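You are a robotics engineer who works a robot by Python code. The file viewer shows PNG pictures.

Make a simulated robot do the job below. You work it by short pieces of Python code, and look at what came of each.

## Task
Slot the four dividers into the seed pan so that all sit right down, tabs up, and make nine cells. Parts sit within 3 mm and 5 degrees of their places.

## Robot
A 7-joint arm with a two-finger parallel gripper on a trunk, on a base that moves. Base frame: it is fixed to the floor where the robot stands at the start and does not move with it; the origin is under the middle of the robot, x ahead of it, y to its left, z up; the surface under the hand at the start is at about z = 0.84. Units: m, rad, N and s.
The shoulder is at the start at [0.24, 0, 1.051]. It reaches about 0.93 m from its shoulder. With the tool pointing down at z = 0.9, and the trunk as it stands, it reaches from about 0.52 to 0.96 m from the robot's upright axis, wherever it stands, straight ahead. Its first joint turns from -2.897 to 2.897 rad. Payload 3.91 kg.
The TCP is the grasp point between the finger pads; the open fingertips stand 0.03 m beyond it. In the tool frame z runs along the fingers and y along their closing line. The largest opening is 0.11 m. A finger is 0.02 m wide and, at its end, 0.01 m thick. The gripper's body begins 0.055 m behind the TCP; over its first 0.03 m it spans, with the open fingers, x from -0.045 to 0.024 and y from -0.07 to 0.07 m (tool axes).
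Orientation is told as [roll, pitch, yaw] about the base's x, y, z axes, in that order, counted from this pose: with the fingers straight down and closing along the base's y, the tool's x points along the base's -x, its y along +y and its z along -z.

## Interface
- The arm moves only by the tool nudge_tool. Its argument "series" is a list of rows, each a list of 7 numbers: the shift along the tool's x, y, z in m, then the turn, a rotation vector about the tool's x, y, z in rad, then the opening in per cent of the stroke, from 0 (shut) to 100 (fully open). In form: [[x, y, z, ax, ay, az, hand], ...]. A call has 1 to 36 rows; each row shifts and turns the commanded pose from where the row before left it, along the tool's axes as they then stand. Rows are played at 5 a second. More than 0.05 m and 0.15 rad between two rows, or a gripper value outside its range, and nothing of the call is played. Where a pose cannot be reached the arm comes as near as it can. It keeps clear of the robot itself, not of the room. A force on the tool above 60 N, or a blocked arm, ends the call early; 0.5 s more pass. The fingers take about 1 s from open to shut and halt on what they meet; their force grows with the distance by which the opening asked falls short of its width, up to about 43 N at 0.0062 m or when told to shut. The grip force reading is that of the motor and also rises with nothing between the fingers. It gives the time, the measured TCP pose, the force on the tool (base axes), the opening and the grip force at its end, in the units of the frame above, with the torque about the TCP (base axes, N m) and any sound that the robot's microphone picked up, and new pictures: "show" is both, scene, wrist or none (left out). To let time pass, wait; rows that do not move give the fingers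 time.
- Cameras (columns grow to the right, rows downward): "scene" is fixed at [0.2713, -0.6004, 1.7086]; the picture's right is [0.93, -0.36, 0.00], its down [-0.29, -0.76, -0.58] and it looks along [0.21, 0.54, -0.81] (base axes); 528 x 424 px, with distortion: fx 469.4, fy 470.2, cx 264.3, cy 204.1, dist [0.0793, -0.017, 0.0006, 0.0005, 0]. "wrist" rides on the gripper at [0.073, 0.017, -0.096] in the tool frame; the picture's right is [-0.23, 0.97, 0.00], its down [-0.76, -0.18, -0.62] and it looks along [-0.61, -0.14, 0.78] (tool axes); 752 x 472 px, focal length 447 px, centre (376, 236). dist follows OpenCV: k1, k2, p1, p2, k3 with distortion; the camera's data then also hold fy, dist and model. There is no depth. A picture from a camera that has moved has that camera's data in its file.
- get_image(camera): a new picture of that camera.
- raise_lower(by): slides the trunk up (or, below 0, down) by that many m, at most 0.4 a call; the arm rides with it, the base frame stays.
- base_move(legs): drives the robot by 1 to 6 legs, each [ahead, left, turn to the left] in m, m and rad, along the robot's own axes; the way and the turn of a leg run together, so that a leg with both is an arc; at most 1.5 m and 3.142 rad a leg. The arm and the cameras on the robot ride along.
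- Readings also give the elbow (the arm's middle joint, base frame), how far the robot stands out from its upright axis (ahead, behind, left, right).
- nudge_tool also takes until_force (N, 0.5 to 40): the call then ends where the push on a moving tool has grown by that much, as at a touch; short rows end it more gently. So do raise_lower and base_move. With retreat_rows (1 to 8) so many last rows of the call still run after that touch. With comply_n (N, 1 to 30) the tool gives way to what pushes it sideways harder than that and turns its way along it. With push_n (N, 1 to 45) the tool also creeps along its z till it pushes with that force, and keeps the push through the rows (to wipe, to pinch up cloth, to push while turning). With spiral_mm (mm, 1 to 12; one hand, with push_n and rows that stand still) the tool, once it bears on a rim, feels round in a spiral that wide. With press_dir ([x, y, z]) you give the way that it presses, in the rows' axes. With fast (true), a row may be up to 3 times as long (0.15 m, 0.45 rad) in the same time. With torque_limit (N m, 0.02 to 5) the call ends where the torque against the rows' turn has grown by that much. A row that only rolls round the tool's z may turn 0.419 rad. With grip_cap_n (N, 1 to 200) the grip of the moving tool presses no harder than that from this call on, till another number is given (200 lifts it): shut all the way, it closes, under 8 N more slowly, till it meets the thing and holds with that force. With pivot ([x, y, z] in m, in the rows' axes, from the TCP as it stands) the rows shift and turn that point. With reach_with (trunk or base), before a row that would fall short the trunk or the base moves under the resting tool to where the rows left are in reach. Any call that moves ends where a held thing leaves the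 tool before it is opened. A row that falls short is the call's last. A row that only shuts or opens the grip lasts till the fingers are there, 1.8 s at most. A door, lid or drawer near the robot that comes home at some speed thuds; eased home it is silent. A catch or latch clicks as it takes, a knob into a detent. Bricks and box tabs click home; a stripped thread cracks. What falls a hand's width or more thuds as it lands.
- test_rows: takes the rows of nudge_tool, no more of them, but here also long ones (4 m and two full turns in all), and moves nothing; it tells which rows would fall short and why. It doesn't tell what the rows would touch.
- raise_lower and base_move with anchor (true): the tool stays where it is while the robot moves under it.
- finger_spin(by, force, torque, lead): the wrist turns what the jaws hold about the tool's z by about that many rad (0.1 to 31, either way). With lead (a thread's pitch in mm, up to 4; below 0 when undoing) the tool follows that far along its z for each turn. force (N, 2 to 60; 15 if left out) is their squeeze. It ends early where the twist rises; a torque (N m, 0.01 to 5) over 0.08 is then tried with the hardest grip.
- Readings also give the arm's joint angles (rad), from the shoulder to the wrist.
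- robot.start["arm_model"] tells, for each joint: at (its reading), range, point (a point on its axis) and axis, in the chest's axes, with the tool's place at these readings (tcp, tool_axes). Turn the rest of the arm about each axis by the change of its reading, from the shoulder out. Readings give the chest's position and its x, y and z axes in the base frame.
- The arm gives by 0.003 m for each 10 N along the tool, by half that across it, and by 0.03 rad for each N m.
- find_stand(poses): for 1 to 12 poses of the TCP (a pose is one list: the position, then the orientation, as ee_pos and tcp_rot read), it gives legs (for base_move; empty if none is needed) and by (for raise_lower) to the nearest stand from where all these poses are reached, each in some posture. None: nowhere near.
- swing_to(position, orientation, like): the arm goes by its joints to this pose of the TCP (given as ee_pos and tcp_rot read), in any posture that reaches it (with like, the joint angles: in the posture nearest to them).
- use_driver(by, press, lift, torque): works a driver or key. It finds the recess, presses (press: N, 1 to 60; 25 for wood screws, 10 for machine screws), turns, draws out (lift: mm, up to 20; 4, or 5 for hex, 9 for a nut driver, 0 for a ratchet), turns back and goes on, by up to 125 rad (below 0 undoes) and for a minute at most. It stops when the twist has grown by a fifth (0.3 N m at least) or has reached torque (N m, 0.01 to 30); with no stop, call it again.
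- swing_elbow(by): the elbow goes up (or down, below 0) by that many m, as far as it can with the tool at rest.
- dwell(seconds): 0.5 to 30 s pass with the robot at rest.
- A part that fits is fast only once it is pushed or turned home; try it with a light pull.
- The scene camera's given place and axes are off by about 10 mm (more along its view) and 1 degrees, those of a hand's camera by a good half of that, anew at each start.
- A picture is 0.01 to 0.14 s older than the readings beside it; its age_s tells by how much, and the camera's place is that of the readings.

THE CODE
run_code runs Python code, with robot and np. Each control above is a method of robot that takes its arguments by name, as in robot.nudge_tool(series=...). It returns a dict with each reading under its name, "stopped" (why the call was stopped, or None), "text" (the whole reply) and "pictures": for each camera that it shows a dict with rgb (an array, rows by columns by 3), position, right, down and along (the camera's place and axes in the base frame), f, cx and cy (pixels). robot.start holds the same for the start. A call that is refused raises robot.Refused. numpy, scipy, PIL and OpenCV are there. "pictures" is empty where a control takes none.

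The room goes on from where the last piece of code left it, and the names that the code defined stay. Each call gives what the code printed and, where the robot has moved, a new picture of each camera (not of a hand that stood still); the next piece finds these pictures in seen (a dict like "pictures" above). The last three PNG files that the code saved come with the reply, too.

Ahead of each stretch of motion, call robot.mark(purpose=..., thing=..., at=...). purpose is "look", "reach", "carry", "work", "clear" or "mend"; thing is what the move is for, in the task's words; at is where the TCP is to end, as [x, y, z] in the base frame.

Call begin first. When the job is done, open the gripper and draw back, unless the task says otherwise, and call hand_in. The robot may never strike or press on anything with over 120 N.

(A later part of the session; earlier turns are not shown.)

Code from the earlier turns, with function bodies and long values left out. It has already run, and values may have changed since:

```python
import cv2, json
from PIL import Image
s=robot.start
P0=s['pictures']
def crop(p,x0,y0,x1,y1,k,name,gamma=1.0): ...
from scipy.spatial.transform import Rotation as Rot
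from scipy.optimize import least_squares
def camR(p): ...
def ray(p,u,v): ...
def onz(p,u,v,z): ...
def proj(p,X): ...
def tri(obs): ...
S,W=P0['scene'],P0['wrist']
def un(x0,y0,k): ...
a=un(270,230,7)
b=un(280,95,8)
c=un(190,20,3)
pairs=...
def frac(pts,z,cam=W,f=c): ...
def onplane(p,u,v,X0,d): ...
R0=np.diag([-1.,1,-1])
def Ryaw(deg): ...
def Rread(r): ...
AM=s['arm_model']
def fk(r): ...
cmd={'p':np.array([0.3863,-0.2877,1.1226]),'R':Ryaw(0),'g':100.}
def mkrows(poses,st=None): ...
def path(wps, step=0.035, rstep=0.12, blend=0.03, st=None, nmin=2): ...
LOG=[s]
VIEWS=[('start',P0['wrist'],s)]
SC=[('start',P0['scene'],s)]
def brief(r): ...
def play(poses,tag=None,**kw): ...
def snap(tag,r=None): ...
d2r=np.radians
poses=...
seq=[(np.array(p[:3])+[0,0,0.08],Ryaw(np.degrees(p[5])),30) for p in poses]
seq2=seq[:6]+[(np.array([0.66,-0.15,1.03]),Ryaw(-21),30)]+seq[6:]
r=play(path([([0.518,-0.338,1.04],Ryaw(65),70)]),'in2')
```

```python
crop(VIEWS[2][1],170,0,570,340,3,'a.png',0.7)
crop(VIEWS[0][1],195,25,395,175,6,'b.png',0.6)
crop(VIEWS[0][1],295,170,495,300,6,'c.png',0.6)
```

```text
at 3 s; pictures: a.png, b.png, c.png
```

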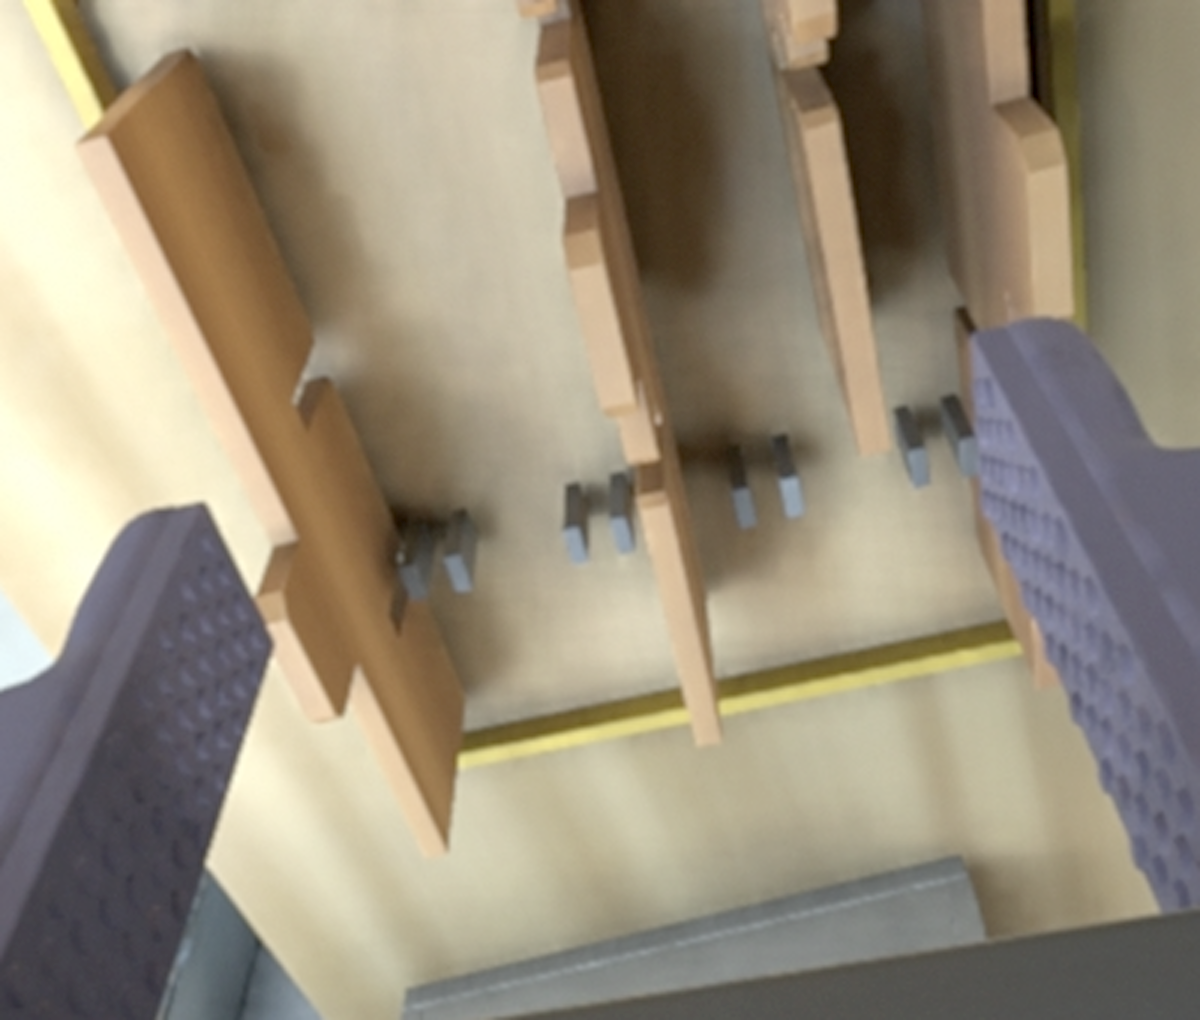

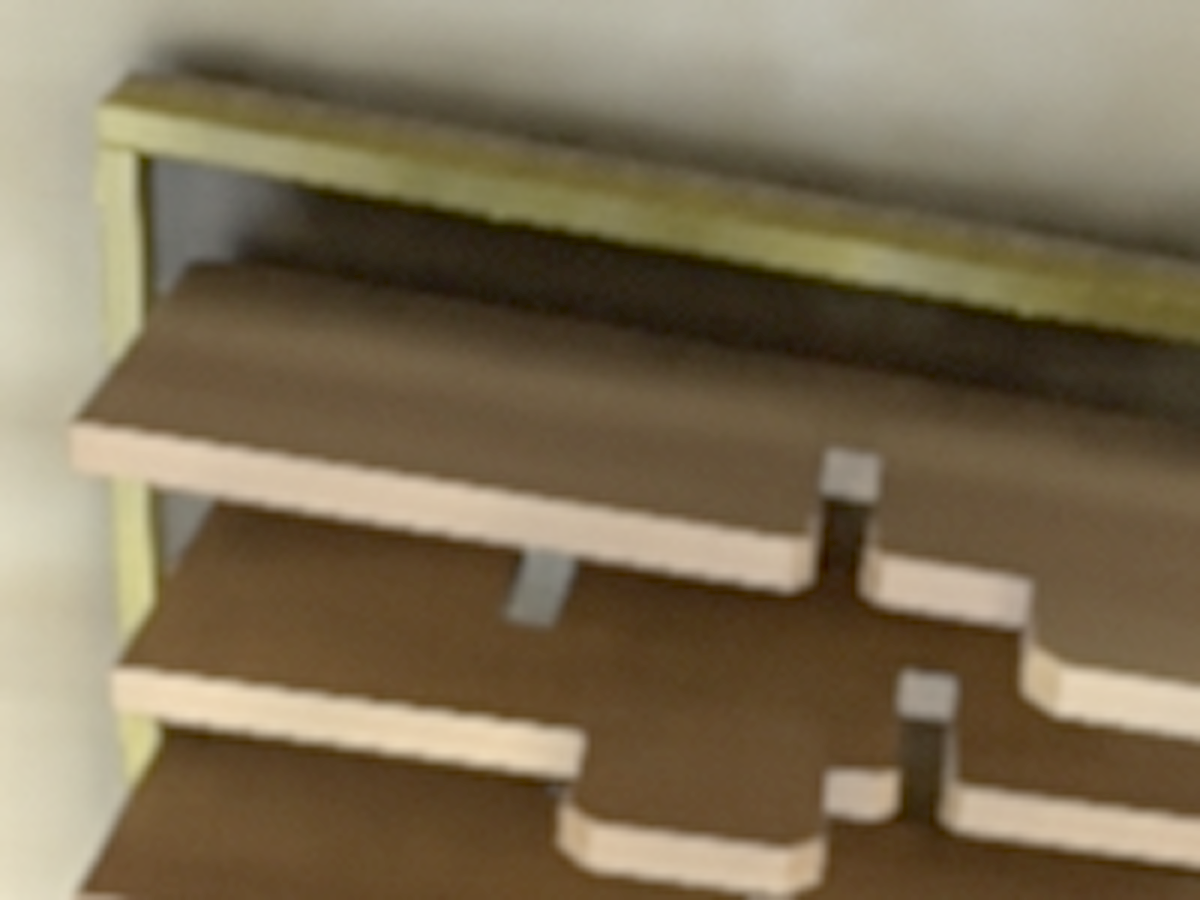

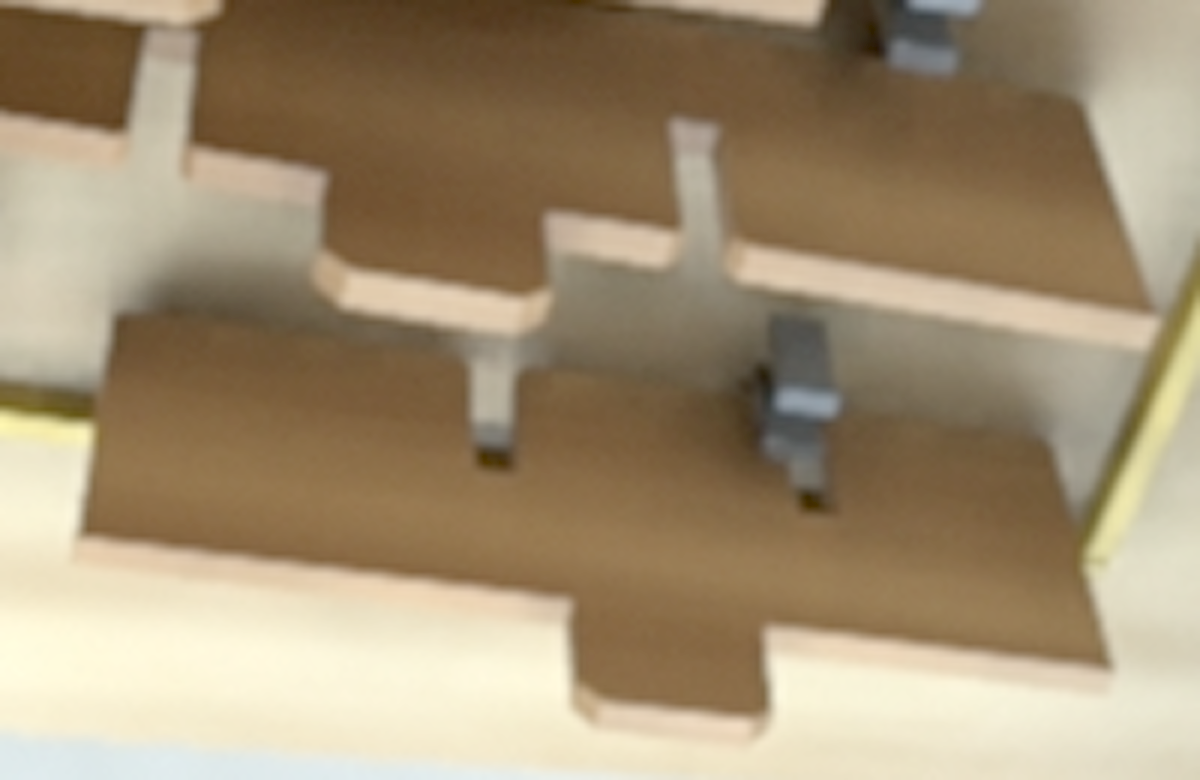

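```python
Rt0=np.array(AM['tool_axes']).T;U_,_,V_=np.linalg.svd(Rt0);Rt0=U_@V_
def orth(M):U_,_,V_=np.linalg.svd(M);return U_@V_
Rm0=orth(R0.T@camR(W)); tm0=np.array([0.0731,0.017,-0.096])
def toolpose(p):
    Rt=orth(camR(p))@Rm0.T; return p['position']-Rt@tm0,Rt
def rpy(Rt): return Rot.from_matrix(Rt@R0.T).as_euler('xyz')
for tag,p,r in VIEWS:
    tp,tR=toolpose(p);f_=fk(r);print(tag,tp,rpy(tR),'| fk',f_[0],rpy(orth(f_[1])),'| rd',r['ee_pos'],r['tcp_rot'])
# parameters: name -> (value, prior sigma)
PR={}
def addp(n,v,sg):PR[n]=[v,v,sg]
for i in 'xyz':
    addp('wt'+i,0,.004);addp('wr'+i,0,.007);addp('st'+i,0,.012);addp('sr'+i,0,.015)
for n,v,sg in [('z0',.84,.02),('H',.058,.02),('t',.006,.003),('th',.022,.01),('tw',.032,.01),('tc',.004,.003),('LL',.24,.02),('LS',.17,.02),
 ('v1',-.029,.02),('v2',.051,.02),('u1',-.038,.02),('u2',.018,.02),('sw',.007,.003),('sd',.030,.01),('tabL',.012,.01),('tabS',-.01,.01),('sc',.0025,.002),
 ('Ax',.45,.1),('Ay',-.31,.1),('Aa',d2r(67),.2),('Bx',.468,.1),('By',-.348,.1),('Ba',d2r(67),.2),('Cx',.516,.1),('Cy',-.338,.1),('Ca',d2r(65),.2),('Dx',.605,.1),('Dy',-.32,.1),('Da',d2r(67),.2),
 ('Tx',.52,.1),('Ty',-.32,.1),('Ta',d2r(67),.2),('TW',.19,.1),('TL',.28,.1),('TH',.008,.01),
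 ('Px',.69,.1),('Py',.01,.1),('Pa',d2r(71),.2),('PW',.186,.1),('PL',.26,.1),('PH',.065,.03),('wall',.013,.01),('gd',.006,.004),('gw',.007,.003),('pf',.005,.004),('gc',.003,.003),
 ('fw',.01,.001),('fz',.03,.0005),('fo',0,.001)]: addp(n,v,sg)
def addview(i):
    for a_ in 'xyz': addp(f'v{i}t{a_}',0,.0003);addp(f'v{i}r{a_}',0,.001)
for i in range(3):addview(i)
def vec(q,n):return np.array([q[n+'x'],q[n+'y'],q[n+'z']])
def vtool(q,i):
    tp,tR=toolpose(VIEWS[i][1])
    if f'v{i}tx' in q: tp=tp+vec(q,f'v{i}t');tR=Rot.from_rotvec(vec(q,f'v{i}r')).as_matrix()@tR
    return tp,tR
def getcam(q,i):
    if i=='S':
        Rc=Rot.from_rotvec(vec(q,'sr')).as_matrix()@orth(camR(S));p=dict(S);p['position']=S['position']+vec(q,'st')
    else:
        tp,tR=vtool(q,i);p=dict(VIEWS[i][1]);Rc=tR@Rot.from_rotvec(vec(q,'wr')).as_matrix()@Rm0;p['position']=tp+tR@(tm0+vec(q,'wt'))
    p['right'],p['down'],p['along']=Rc.T;return p
def frame(q,k,a_,n_,z):
    # a_: along (to +y), n_: across (away from robot, +x side)
    an=q[k+'a'];ca,sa=np.cos(an),np.sin(an)
    return np.array([q[k+'x']+a_*ca+n_*sa,q[k+'y']+a_*sa-n_*ca,q['z0']+z])
def dgeo(q,k):
    return {'A':(q['LL'],q['tabL'],[(q['v1'],1),(q['v2'],-1)]),'C':(q['LL'],q['tabL'],[(q['v1'],1),(q['v2'],1)]),
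            'B':(q['LS'],q['tabS'],[(q['u1'],-1),(q['u2'],1)]),'D':(q['LS'],-q['tabS'],[(-q['u2'],-1),(-q['u1'],-1)])}[k]
def dloc(q,k,what,e):
    L,tb,sl=dgeo(q,k)
    if what=='top':return e*L/2,q['H']
    if what=='bot':return e*L/2,0
    if what=='root':return tb+e*q['tw']/2,q['H']
    if what=='tab':return tb+e*(q['tw']/2-q['tc']),q['H']+q['th']
    if what[0]=='s':
        x,up=sl[int(what[1])];return x+e*q['sw']/2,(q['H']-q['sd'] if up>0 else q['sd'])
def DP(k,what,e,f):
    def g(q):
        a_,z=dloc(q,k,what,e);return frame(q,k,a_,f*q['t']/2,z)
    return g
def TP(e,f,top=1):return lambda q:frame(q,'T',e*q['TL']/2,f*q['TW']/2,q['TH']*top)
def PO(e,f,top=1):return lambda q:frame(q,'P',e*q['PL']/2,f*q['PW']/2,q['PH']*top)
def PI(e,f,top=1):return lambda q:frame(q,'P',e*(q['PL']/2-q['wall']),f*(q['PW']/2-q['wall']),q['PH'] if top else q['pf'])
def FP(i,ex,ey,op):
    def g(q):
        tp,tR=vtool(q,i);return tp+tR@np.array([ex*q['fw'],ey*(op/2+q['fo']),q['fz']])
    return g
OBS=[]
def ob(cam,f,g,u,v,sg=.6):OBS.append((cam,g,np.array(f(u,v)),sg))
b0=un(195,25,6);c0=un(295,170,6);a1=un(90,0,3);a2=un(170,0,3);idn=lambda u,v:(u,v)
for g,u,v in [(DP('A','top',-1,-1),73,422),(DP('A','top',-1,1),75,470),(DP('A','s0',-1,-1),824,449),(DP('A','s0',1,-1),880,456),(DP('A','s0',-1,1),820,497),(DP('A','s0',1,1),874,503),(DP('A','root',-1,-1),1032,578),(DP('A','tab',-1,-1),1063,664),(DP('A','tab',-1,1),1054,714),
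 (DP('B','top',-1,-1),114,667),(DP('B','top',-1,1),116,710),(DP('B','root',-1,-1),586,731),(DP('B','tab',-1,-1),591,820),(DP('B','tab',-1,1),586,867),(DP('B','tab',1,-1),793,848),(DP('B','tab',1,1),787,893),(DP('B','s1',-1,-1),900,670),(DP('B','s1',1,-1),958,677),(DP('B','s0',-1,-1),502,622),(DP('B','s0',1,-1),556,628),(DP('B','root',1,-1),827,768),(TP(-1,-1),99,102)]: ob(0,b0,g,u,v)
for g,u,v in [(DP('C','top',1,-1),1158,316),(DP('C','top',1,1),1143,349),(DP('C','root',-1,-1),326,173),(DP('C','root',1,-1),546,212),(DP('C','tab',-1,-1),347,270),(DP('C','tab',1,-1),526,298),(DP('C','tab',1,1),520,335),(DP('C','s1',-1,-1),671,118),(DP('C','s1',1,-1),718,126),(DP('C','s0',-1,-1),146,26),(DP('C','s0',1,-1),199,32),
 (DP('D','top',-1,-1),81,534),(DP('D','top',1,-1),1112,669),(DP('D','top',1,1),1103,691),(DP('D','root',-1,-1),571,598),(DP('D','root',1,-1),764,626),(DP('D','tab',-1,-1),600,698),(DP('D','tab',1,-1),750,717),(DP('D','s0',-1,-1),474,466),(DP('D','s0',1,-1),515,471),(DP('D','s1',1,-1),832,512),(TP(1,1),1104,566)]: ob(0,c0,g,u,v)
for g,u,v in [(DP('D','bot',-1,-1),119,308),(DP('D','bot',1,-1),1046,432),(DP('C','bot',1,-1),1079,95)]: ob(0,c0,g,u,v,1.2)
ob(0,b0,DP('A','bot',-1,-1),198,256,1.2)
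for g,u,v in [(DP('A','top',1,-1),1002,381),(DP('A','top',1,1),995,402),(DP('B','top',1,-1),728,442),(DP('B','top',1,1),723,462),(DP('C','top',-1,-1),55,461),(DP('C','top',-1,1),56,479),(DP('A','root',1,-1),657,327),(DP('A','tab',1,1),644,387),(TP(1,-1),1078,251),(TP(-1,1),90,638)]: ob(0,c,g,u,v)
for g,u,v in [(DP('A','top',1,-1),1210,467),(DP('A','top',1,1),1195,479),(DP('B','top',1,-1),950,369),(DP('B','top',1,1),932,385),(DP('C','top',1,-1),974,627),(DP('C','top',1,1),958,640),(DP('D','top',1,-1),833,796),(DP('D','top',1,1),821,807),(DP('D','top',-1,-1),350,428),(DP('D','top',-1,1),338,442),(DP('D','root',-1,-1),600,622),(DP('D','root',1,-1),688,687),
 (DP('C','root',-1,-1),639,304),(DP('C','root',1,-1),739,401),(DP('C','tab',-1,-1),642,357),(DP('C','tab',-1,1),626,373),(DP('C','tab',1,1),706,449),(DP('B','tab',-1,-1),578,42),(DP('B','tab',-1,1),560,65),(DP('B','tab',1,1),660,162),(DP('A','tab',-1,-1),890,134),(DP('A','tab',-1,1),869,154),(DP('A','tab',1,1),951,244),(DP('C','s0',-1,-1),570,172),(DP('B','s1',-1,-1),737,108),(TP(1,-1),1291,407),(TP(-1,1),26,148),(PO(-1,-1,0),1319,633)]: ob(1,a1,g,u,v)
for g,u,v in [(DP('B','top',1,-1),890,451),(DP('B','top',1,1),860,456),(DP('C','top',1,-1),721,741),(DP('C','top',1,1),696,746),(DP('D','top',1,-1),448,852),(DP('D','top',1,1),424,857),(DP('D','top',-1,-1),108,135),(DP('D','top',-1,1),79,143),(DP('A','top',1,1),1036,688),(DP('D','root',-1,-1),299,541),(DP('D','root',1,-1),357,667),
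 (DP('C','root',-1,-1),597,192),(DP('C','root',-1,1),566,199),(DP('C','tab',-1,-1),602,260),(DP('C','tab',-1,1),569,267),(DP('C','tab',1,-1),636,402),(DP('C','tab',1,1),604,409),(DP('A','root',-1,-1),1030,96),(DP('A','root',-1,1),993,104),(DP('A','tab',-1,-1),1066,164),(DP('A','tab',-1,1),1026,171),(PO(-1,-1,0),962,855),(PO(-1,1,0),406,989)]: ob(2,a2,g,u,v)
for k,(s_,w_) in pairs.items():
    if k[0] in 'ABCD': ob('S',a,DP(k[0],'top',1 if k[1]=='+' else -1,0),*s_)
for g,u,v in [(TP(-1,-1),80,1085),(TP(-1,1),843,1124),(TP(1,1),733,130)]:ob('S',a,g,u,v)
for g,u,v in [(PO(-1,-1),195,822),(PO(-1,1),907,802),(PO(1,1),741,111),(PO(-1,-1,0),178,962),(PO(-1,1,0),853,942),(PI(-1,-1),243,775),(PI(-1,1),848,760),(PI(1,1),706,143),(PI(1,-1),172,158)]:ob('S',b,g,u,v)
ob(1,a1,FP(1,1,-1,.0985),357,522,1.5);ob(1,a1,FP(1,-1,-1,.0985),432,660,1.5)
ob(2,a2,FP(2,1,-1,.0780),204,502,1.5);ob(2,a2,FP(2,-1,-1,.0780),274,645,1.5);ob(2,a2,FP(2,1,1,.0780),972,334,1.5);ob(2,a2,FP(2,-1,1,.0780),974,490,2.5)
def Q():return {n:v[0] for n,v in PR.items()}
def solve(verbose=True):
    names=list(PR);x0=np.array([PR[n][0] for n in names]);m=np.array([PR[n][1] for n in names]);sg=np.array([PR[n][2] for n in names])
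    def res(x):
        q=dict(zip(names,x));cams={};out=[]
        for cam,g,uv,s_ in OBS:
            if cam not in cams:cams[cam]=getcam(q,cam)
            out.append((proj(cams[cam],g(q))[0]-uv)/s_)
        return np.r_[np.concatenate(out),(x-m)/sg]
    o=least_squares(res,x0,x_scale=sg,loss='soft_l1',f_scale=2)
    sd=np.sqrt(np.diag(np.linalg.inv(o.jac.T@o.jac)))
    for n,v in zip(names,o.x):PR[n][0]=v
    rr=o.fun[:2*len(OBS)].reshape(-1,2)
    print('rms',np.sqrt((rr**2).mean()),[(i,OBS[i][0],rr[i].round(1)) for i in np.where(np.abs(rr).max(1)>2.2)[0]])
    if verbose:print('; '.join(f'{n} {v*1000:.1f}±{e*1000:.1f}' for n,v,e in zip(names,o.x,sd)))
solve()
```

```text
start [ 0.3863 -0.2885  1.1226] [0. 0. 0.] | fk [ 0.3864 -0.288   1.1224] [-0.0002 -0.0007 -0.0009] | rd [0.3864, -0.2881, 1.124] [0.001, -0.001, 0.0]
in1 [ 0.4558 -0.315   1.1105] [ 0.0057 -0.0002  0.6302] | fk [ 0.4555 -0.3154  1.1098] [ 0.0066 -0.001   0.6317] | rd [0.4552, -0.3159, 1.1101] [0.005, 0.001, 0.631]
in2 [ 0.5178 -0.3385  1.0391] [0.0019 0.0007 1.1367] | fk [ 0.5181 -0.3386  1.0386] [0.0045 0.0001 1.1383] | rd [0.518, -0.3384, 1.0406] [0.002, -0.002, 1.138]
rms 0.6693649774611763 [(np.int64(4), 0, array([ 0.1, -2.4]))]
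wtx -1.3±0.9; wrx -11.0±1.8; stx 9.8±4.8; srx -15.0±6.4; wty 0.7±0.6; wry -15.4±1.9; sty 1.6±5.1; sry 4.9±5.6; wtz 0.1±1.6; wrz 3.1±3.8; stz 10.3±5.5; srz -5.6±4.2; z0 848.0±1.6; H 59.5±0.7; t 5.7±0.1; th 21.8±0.3; tw 32.0±0.3; tc 3.6±0.1; LL 238.9±1.0; LS 170.0±0.7; v1 -28.3±0.3; v2 51.4±0.5; u1 -37.3±0.4; u2 17.7±0.3; sw 7.3±0.3; sd 30.1±0.4; tabL 11.6±0.2; tabS -10.1±0.2; sc 2.5±2.0; Ax 458.8±0.6; Ay -303.1±0.5; Aa 1160.3±4.2; Bx 474.3±0.7; By -344.2±0.5; Ba 1172.0±4.4; Cx 522.3±0.6; Cy -334.5±0.6; Ca 1120.4±4.2; Dx 611.5±0.7; Dy -316.9±0.8; Da 1149.9±4.4; Tx 527.8±0.9; Ty -322.4±0.7; Ta 1157.4±4.1; TW 188.4±1.1; TL 278.1±1.5; TH 10.2±1.3; Px 697.0±1.6; Py -6.5±2.0; Pa 1235.6±5.5; PW 186.5±1.1; PL 255.3±2.4; PH 67.9±1.6; wall 13.6±0.6; gd 6.0±4.0; gw 7.0±3.0; pf 5.0±4.0; gc 3.0±3.0; fw 9.6±0.3; fz 30.0±0.5; fo 1.7±0.6; v0tx 0.0±0.3; v0rx 0.5±1.0; v0ty 0.2±0.3; v0ry -0.2±0.9; v0tz 0.1±0.3; v0rz 0.0±0.8; v1tx -0.3±0.3; v1rx -0.9±1.0; v1ty -0.6±0.3; v1ry 0.6±0.9; v1tz -0.4±0.3; v1rz -0.5±0.8; v2tx 0.2±0.3; v2rx 0.8±1.1; v2ty 0.3±0.3; v2ry -0.5±1.0; v2tz 0.3±0.3; v2rz 0.3±0.9
at 3 s; pictures: none, as the robot has not moved
```

```python
def outline(q,k):
    L,tb,sl=dgeo(q,k);H=q['H'];sw=q['sw']/2;sc=q['sc'];tw=q['tw']/2;tc=q['tc'];th=q['th']
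    top=[(tb,[(tb-tw,H),(tb-tw,H+th-tc),(tb-tw+tc,H+th),(tb+tw-tc,H+th),(tb+tw,H+th-tc),(tb+tw,H)])];bot=[]
    for x,up in sl:
        if up>0:top.append((x,[(x-sw-sc,H),(x-sw,H-sc),(x-sw,H-q['sd']),(x+sw,H-q['sd']),(x+sw,H-sc),(x+sw+sc,H)]))
        else:bot.append((-x,[(x+sw+sc,0),(x+sw,sc),(x+sw,q['sd']),(x-sw,q['sd']),(x-sw,sc),(x-sw-sc,0)]))
    return [(-L/2,0),(-L/2,H)]+sum([t[1] for t in sorted(top)],[])+[(L/2,H),(L/2,0)]+sum([t[1] for t in sorted(bot)],[])+[(-L/2,0)]
def dlines(q,k):return [np.array([frame(q,k,a_,f*q['t']/2,z) for a_,z in outline(q,k)]) for f in(-1,1)]
def overlay(cam,rgb,lines,box,k,name,gamma=.75):
    x0,y0,x1,y1=box;im=cv2.resize(rgb[y0:y1,x0:x1],None,fx=k,fy=k,interpolation=cv2.INTER_CUBIC);im=np.ascontiguousarray((255*(im/255.)**gamma).astype(np.uint8))
    for j,l in enumerate(lines):
        uv=(proj(cam,l)-[x0,y0]+.5)*k-.5
        cv2.polylines(im,[(uv*16).round().astype(np.int32)],False,[(255,0,0),(0,90,255)][j%2],1,cv2.LINE_AA,4)
    Image.fromarray(im).save(name)
q=Q();tabC=frame(q,'C',q['tabL'],0,0);print(tabC)
r=play(path([([tabC[0],tabC[1],0.978],Ryaw(np.degrees(q['Ca'])),22)],step=0.02),'hovC')
print(toolpose(VIEWS[3][1])[0],rpy(toolpose(VIEWS[3][1])[1]))
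overlay(getcam(q,3),VIEWS[3][1]['rgb'],sum([dlines(q,k) for k in 'ABCD'],[]),(100,0,700,360),2,'a.png')
crop(VIEWS[3][1],270,0,490,250,5,'b.png',0.7)
```

```text
[ 0.5273 -0.3241  0.848 ]
t 4.9 stop: None pos [0.5275, -0.3231, 0.9789] rot [0.001, 0.0, 1.126] F [0.0, 0.0, 0.1] M [0.04, 0.05, -0.02] open 0.0244 gf 0.0
[ 0.5279 -0.3233  0.9789] [ 0.0036 -0.0011  1.1217]
at 5 s; pictures: scene, wrist, a.png, b.png
```

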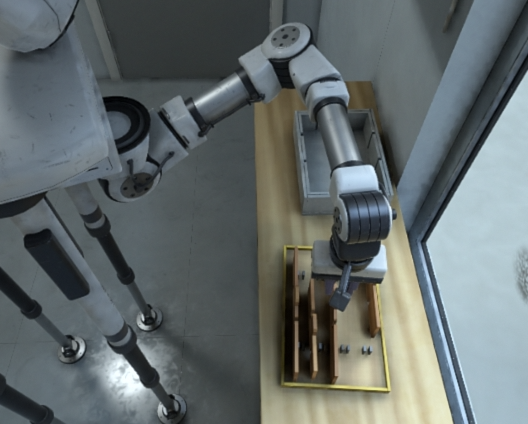

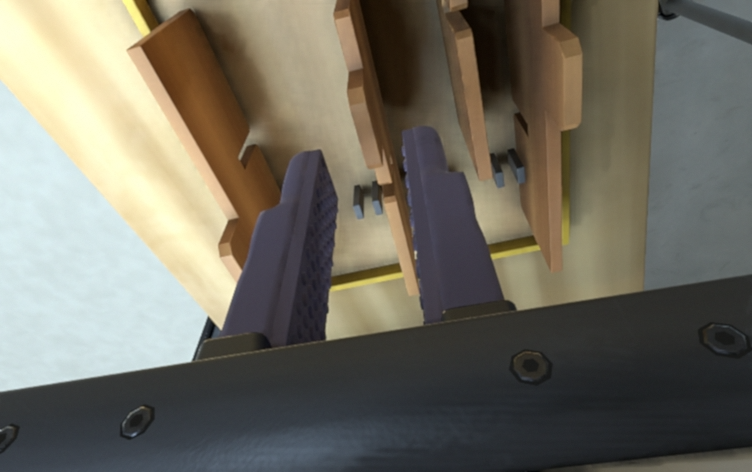

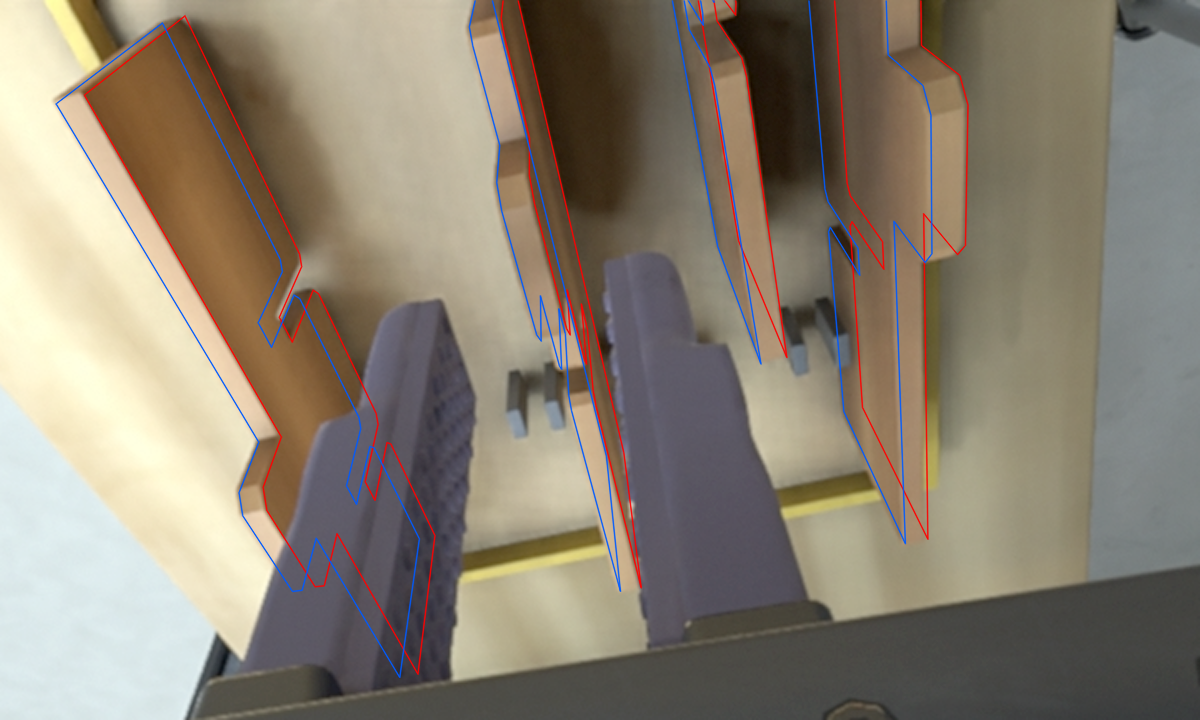

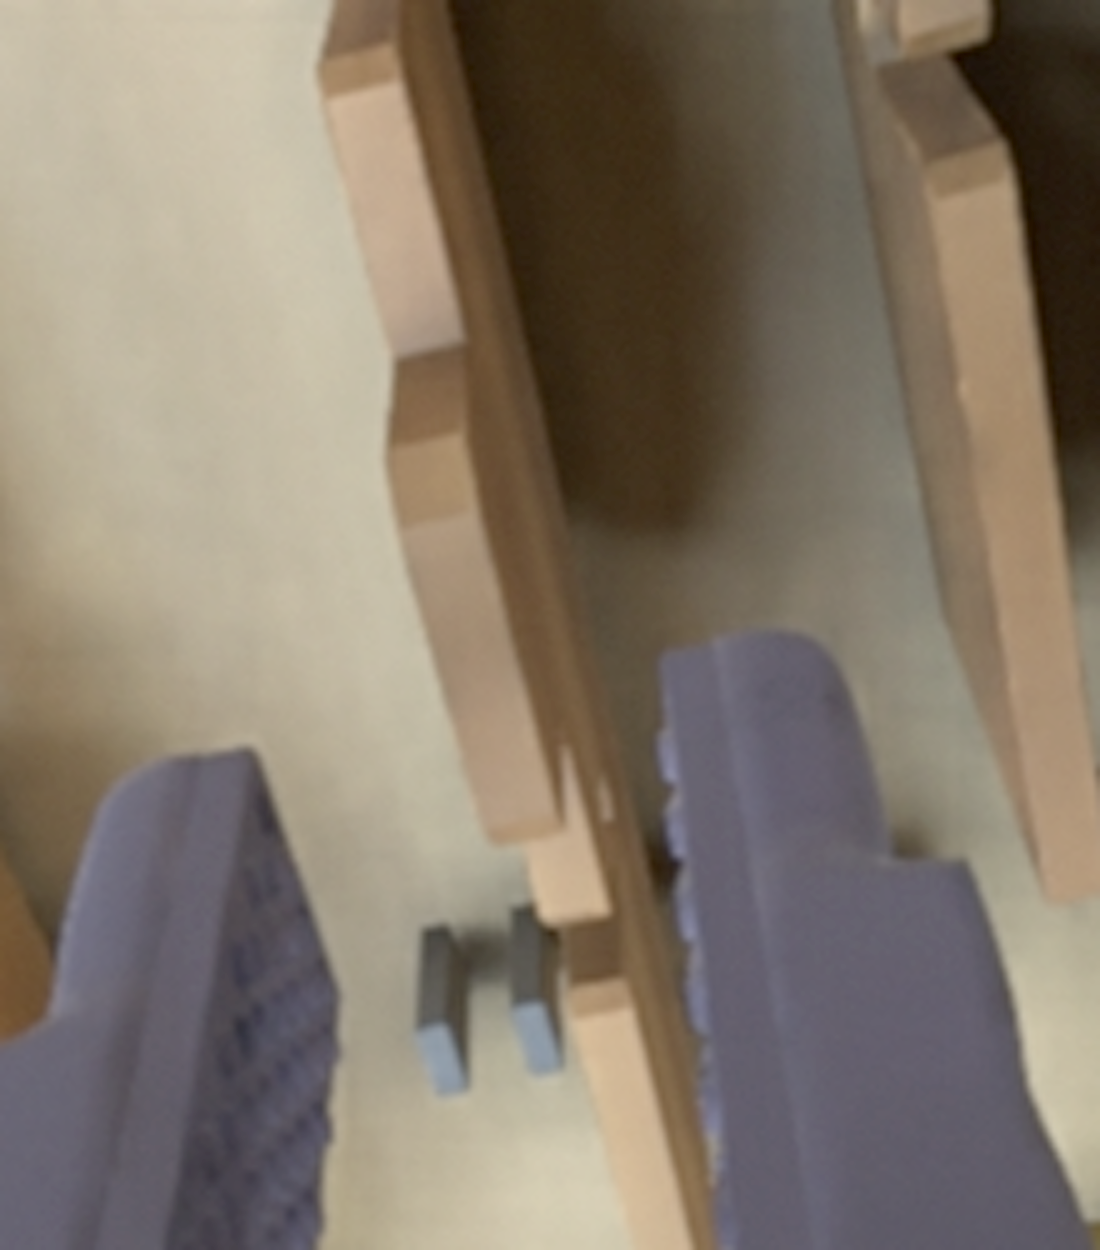

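```python
addview(3);b3=un(270,0,5);a3=un(100,0,2)
for g,u,v in [(DP('C','root',-1,-1),466,342),(DP('C','root',-1,1),396,358),(DP('C','tab',-1,-1),478,511),(DP('C','tab',-1,1),400,529),(DP('C','tab',1,-1),559,821),(DP('C','tab',1,1),487,836),(DP('B','top',1,1),1047,903)]:ob(3,b3,g,u,v)
ob(3,a3,DP('D','top',-1,1),54,101,1);ob(3,a3,DP('A','top',1,-1),925,539,1);ob(3,a3,DP('C','top',1,1),617,592,1)
ob(3,b3,FP(3,1,-1,.0242),253,746,1.2);ob(3,b3,FP(3,-1,-1,.0242),340,992,1.5);ob(3,b3,FP(3,1,1,.0242),660,652,1.2)
solve();q=Q();tabC=frame(q,'C',q['tabL'],0,0);print(tabC)
ZG=0.923
Pg=np.array([tabC[0],tabC[1],ZG]);Rg=Ryaw(np.degrees(q['Ca']))
ps=path([(Pg,Rg,18)],step=0.015)+[(Pg,Rg,0)]
r=play(ps,'gripC');print(r['text'])
print(toolpose(VIEWS[4][1])[0],rpy(toolpose(VIEWS[4][1])[1]))
overlay(getcam(q,4),VIEWS[4][1]['rgb'],sum([dlines(q,k) for k in 'ABCD'],[]),(100,0,700,360),2,'a.png')
```

```text
rms 0.6734584158714251 [(np.int64(4), 0, array([ 0.1, -2.5]))]
wtx -2.3±0.6; wrx -11.6±1.6; stx 11.1±4.7; srx -15.0±6.4; wty 0.4±0.4; wry -14.9±1.7; sty 2.2±5.0; sry 4.9±5.6; wtz 1.6±1.1; wrz 1.8±3.2; stz 7.8±4.9; srz -4.4±3.7; z0 846.9±1.4; H 59.4±0.7; t 5.6±0.1; th 22.0±0.3; tw 32.0±0.2; tc 3.7±0.1; LL 238.6±0.7; LS 169.6±0.5; v1 -28.3±0.3; v2 51.3±0.5; u1 -37.2±0.4; u2 17.7±0.3; sw 7.3±0.3; sd 30.1±0.4; tabL 11.5±0.2; tabS -10.0±0.2; sc 2.5±2.0; Ax 459.4±0.4; Ay -302.9±0.4; Aa 1161.3±3.6; Bx 474.9±0.5; By -343.9±0.4; Ba 1173.1±3.9; Cx 522.8±0.5; Cy -334.1±0.4; Ca 1121.2±3.7; Dx 611.9±0.6; Dy -316.4±0.6; Da 1151.0±3.9; Tx 528.3±0.8; Ty -322.0±0.5; Ta 1158.6±3.6; TW 188.1±0.9; TL 277.7±1.3; TH 10.2±1.3; Px 696.8±1.4; Py -6.5±1.8; Pa 1236.6±5.2; PW 186.2±1.0; PL 254.8±2.3; PH 67.9±1.6; wall 13.6±0.6; gd 6.0±4.0; gw 7.0±3.0; pf 5.0±4.0; gc 3.0±3.0; fw 9.6±0.2; fz 30.0±0.5; fo 0.9±0.3; v0tx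 0.0±0.3; v0rx 0.8±1.0; v0ty 0.3±0.3; v0ry -0.2±0.9; v0tz 0.1±0.3; v0rz 0.1±0.8; v1tx -0.2±0.2; v1rx -1.0±1.0; v1ty -0.6±0.3; v1ry 0.7±0.9; v1tz -0.5±0.3; v1rz -0.5±0.8; v2tx 0.4±0.3; v2rx 0.6±1.0; v2ty 0.1±0.2; v2ry -0.7±1.0; v2tz 0.2±0.3; v2rz 0.2±0.8; v3tx -0.1±0.2; v3rx 0.2±1.0; v3ty 0.1±0.2; v3ry 0.0±1.0; v3tz 0.0±0.3; v3rz 0.2±0.9
[ 0.5278 -0.3237  0.8469]
t 7.1 stop: None pos [0.5271, -0.3241, 0.922] rot [0.003, -0.001, 1.126] F [0.6, 0.2, 0.5] M [0.03, 0.02, -0.02] open 0.0051 gf 42.6
clock: 7.1
ee_pos: [0.5271, -0.3241, 0.922]
tcp_rot: [0.003, -0.001, 1.126]
wrist_force: [0.6, 0.2, 0.5]
moment: [0.03, 0.02, -0.02]
opening: 0.0051
gripper_force: 42.6
joint angles: [-0.192, 1.841, 1.531, 2.025, 1.307, 1.492, 0.19]
elbow: [0.5855, 0.0317, 1.1483]
joints allow a turn about the tool's z of: [2.793, -3.316]
trunk travel left (down, up): [-0.566, 0.116]
robot x, y, heading: [0.0012, -0.001, -0.003]
stands out: [0.654, 0.34, 0.34, 0.409]
chest position: [0.1402, 0.0, 1.0505]
chest axes: [[1.0, 0.0, 0.0], [0.0, 1.0, 0.0], [0.0, 0.0, 1.0]]
[ 0.5278 -0.3252  0.9226] [ 0.0042 -0.0025  1.1249]
at 7 s; pictures: scene, wrist, a.png
```

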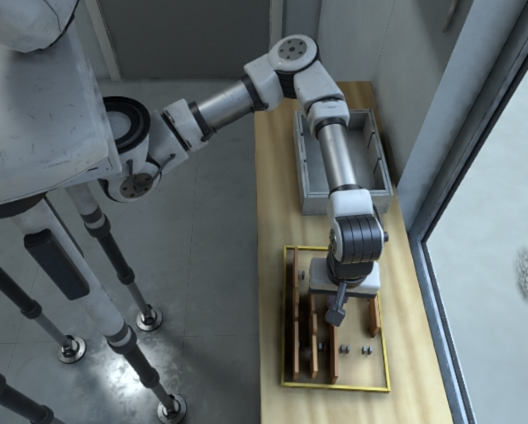

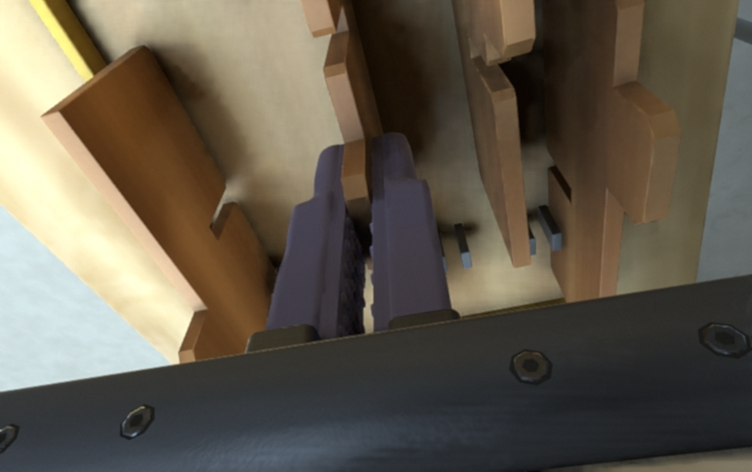

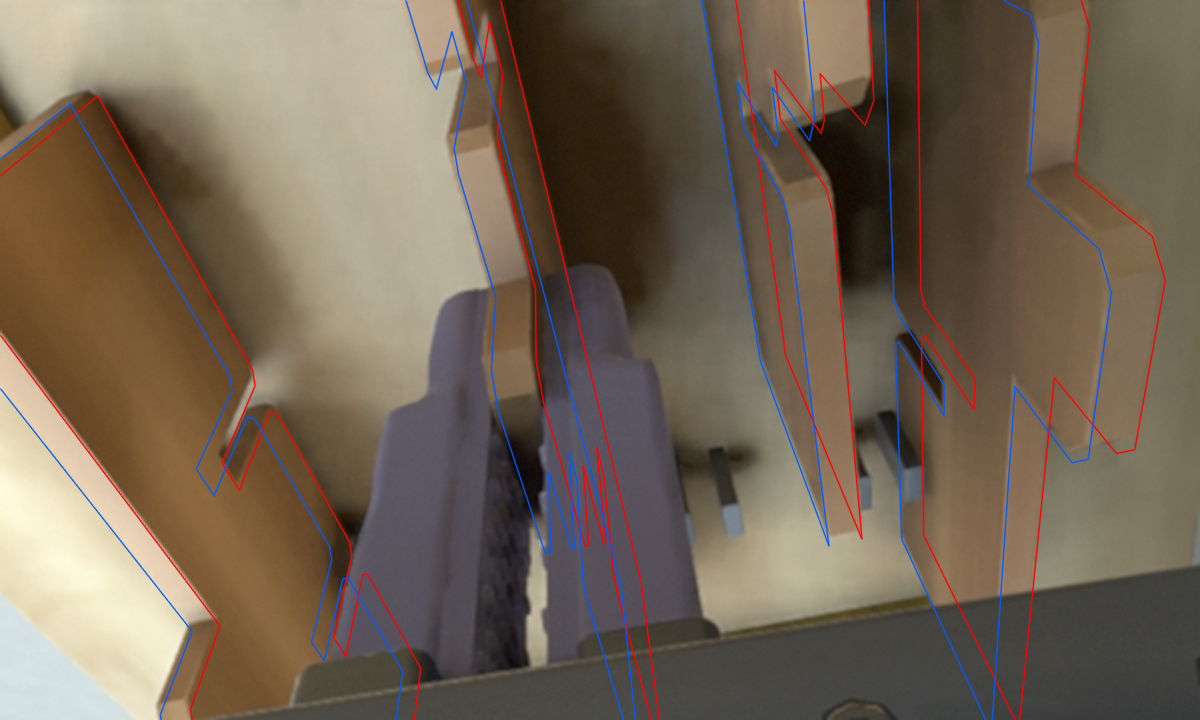

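```python
for tag,p,r in VIEWS:
    tp,tR=toolpose(p);f_=fk(r);print(tag,tp,rpy(tR),'| fk',f_[0],rpy(orth(f_[1])),'| rd',r['ee_pos'],r['tcp_rot'])
print(toolpose(seen['wrist'])[0]); g=robot.get_image(camera='wrist');print(g['text'],toolpose(g['pictures']['wrist'])[0])
crop(VIEWS[4][1],280,0,480,230,5,'a.png',0.7)
crop(VIEWS[4][1],450,0,720,290,4,'b.png',0.7)
crop(VIEWS[4][1],30,30,290,370,3,'c.png',0.7)
```

```text
start [ 0.3863 -0.2885  1.1226] [0. 0. 0.] | fk [ 0.3864 -0.288   1.1224] [-0.0002 -0.0007 -0.0009] | rd [0.3864, -0.2881, 1.124] [0.001, -0.001, 0.0]
in1 [ 0.4558 -0.315   1.1105] [ 0.0057 -0.0002  0.6302] | fk [ 0.4555 -0.3154  1.1098] [ 0.0066 -0.001   0.6317] | rd [0.4552, -0.3159, 1.1101] [0.005, 0.001, 0.631]
in2 [ 0.5178 -0.3385  1.0391] [0.0019 0.0007 1.1367] | fk [ 0.5181 -0.3386  1.0386] [0.0045 0.0001 1.1383] | rd [0.518, -0.3384, 1.0406] [0.002, -0.002, 1.138]
hovC [ 0.5279 -0.3233  0.9789] [ 0.0036 -0.0011  1.1217] | fk [ 0.5279 -0.3235  0.9786] [0.0017 0.0006 1.1257] | rd [0.5275, -0.3231, 0.9789] [0.001, 0.0, 1.126]
gripC [ 0.5278 -0.3252  0.9226] [ 0.0042 -0.0025  1.1249] | fk [ 0.5283 -0.3239  0.9222] [ 0.0041 -0.0032  1.1244] | rd [0.5271, -0.3241, 0.922] [0.003, -0.001, 1.126]
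[ 0.5278 -0.3252  0.9226]
taken [ 0.5278 -0.3252  0.9226]
at 7 s; pictures: a.png, b.png, c.png
```

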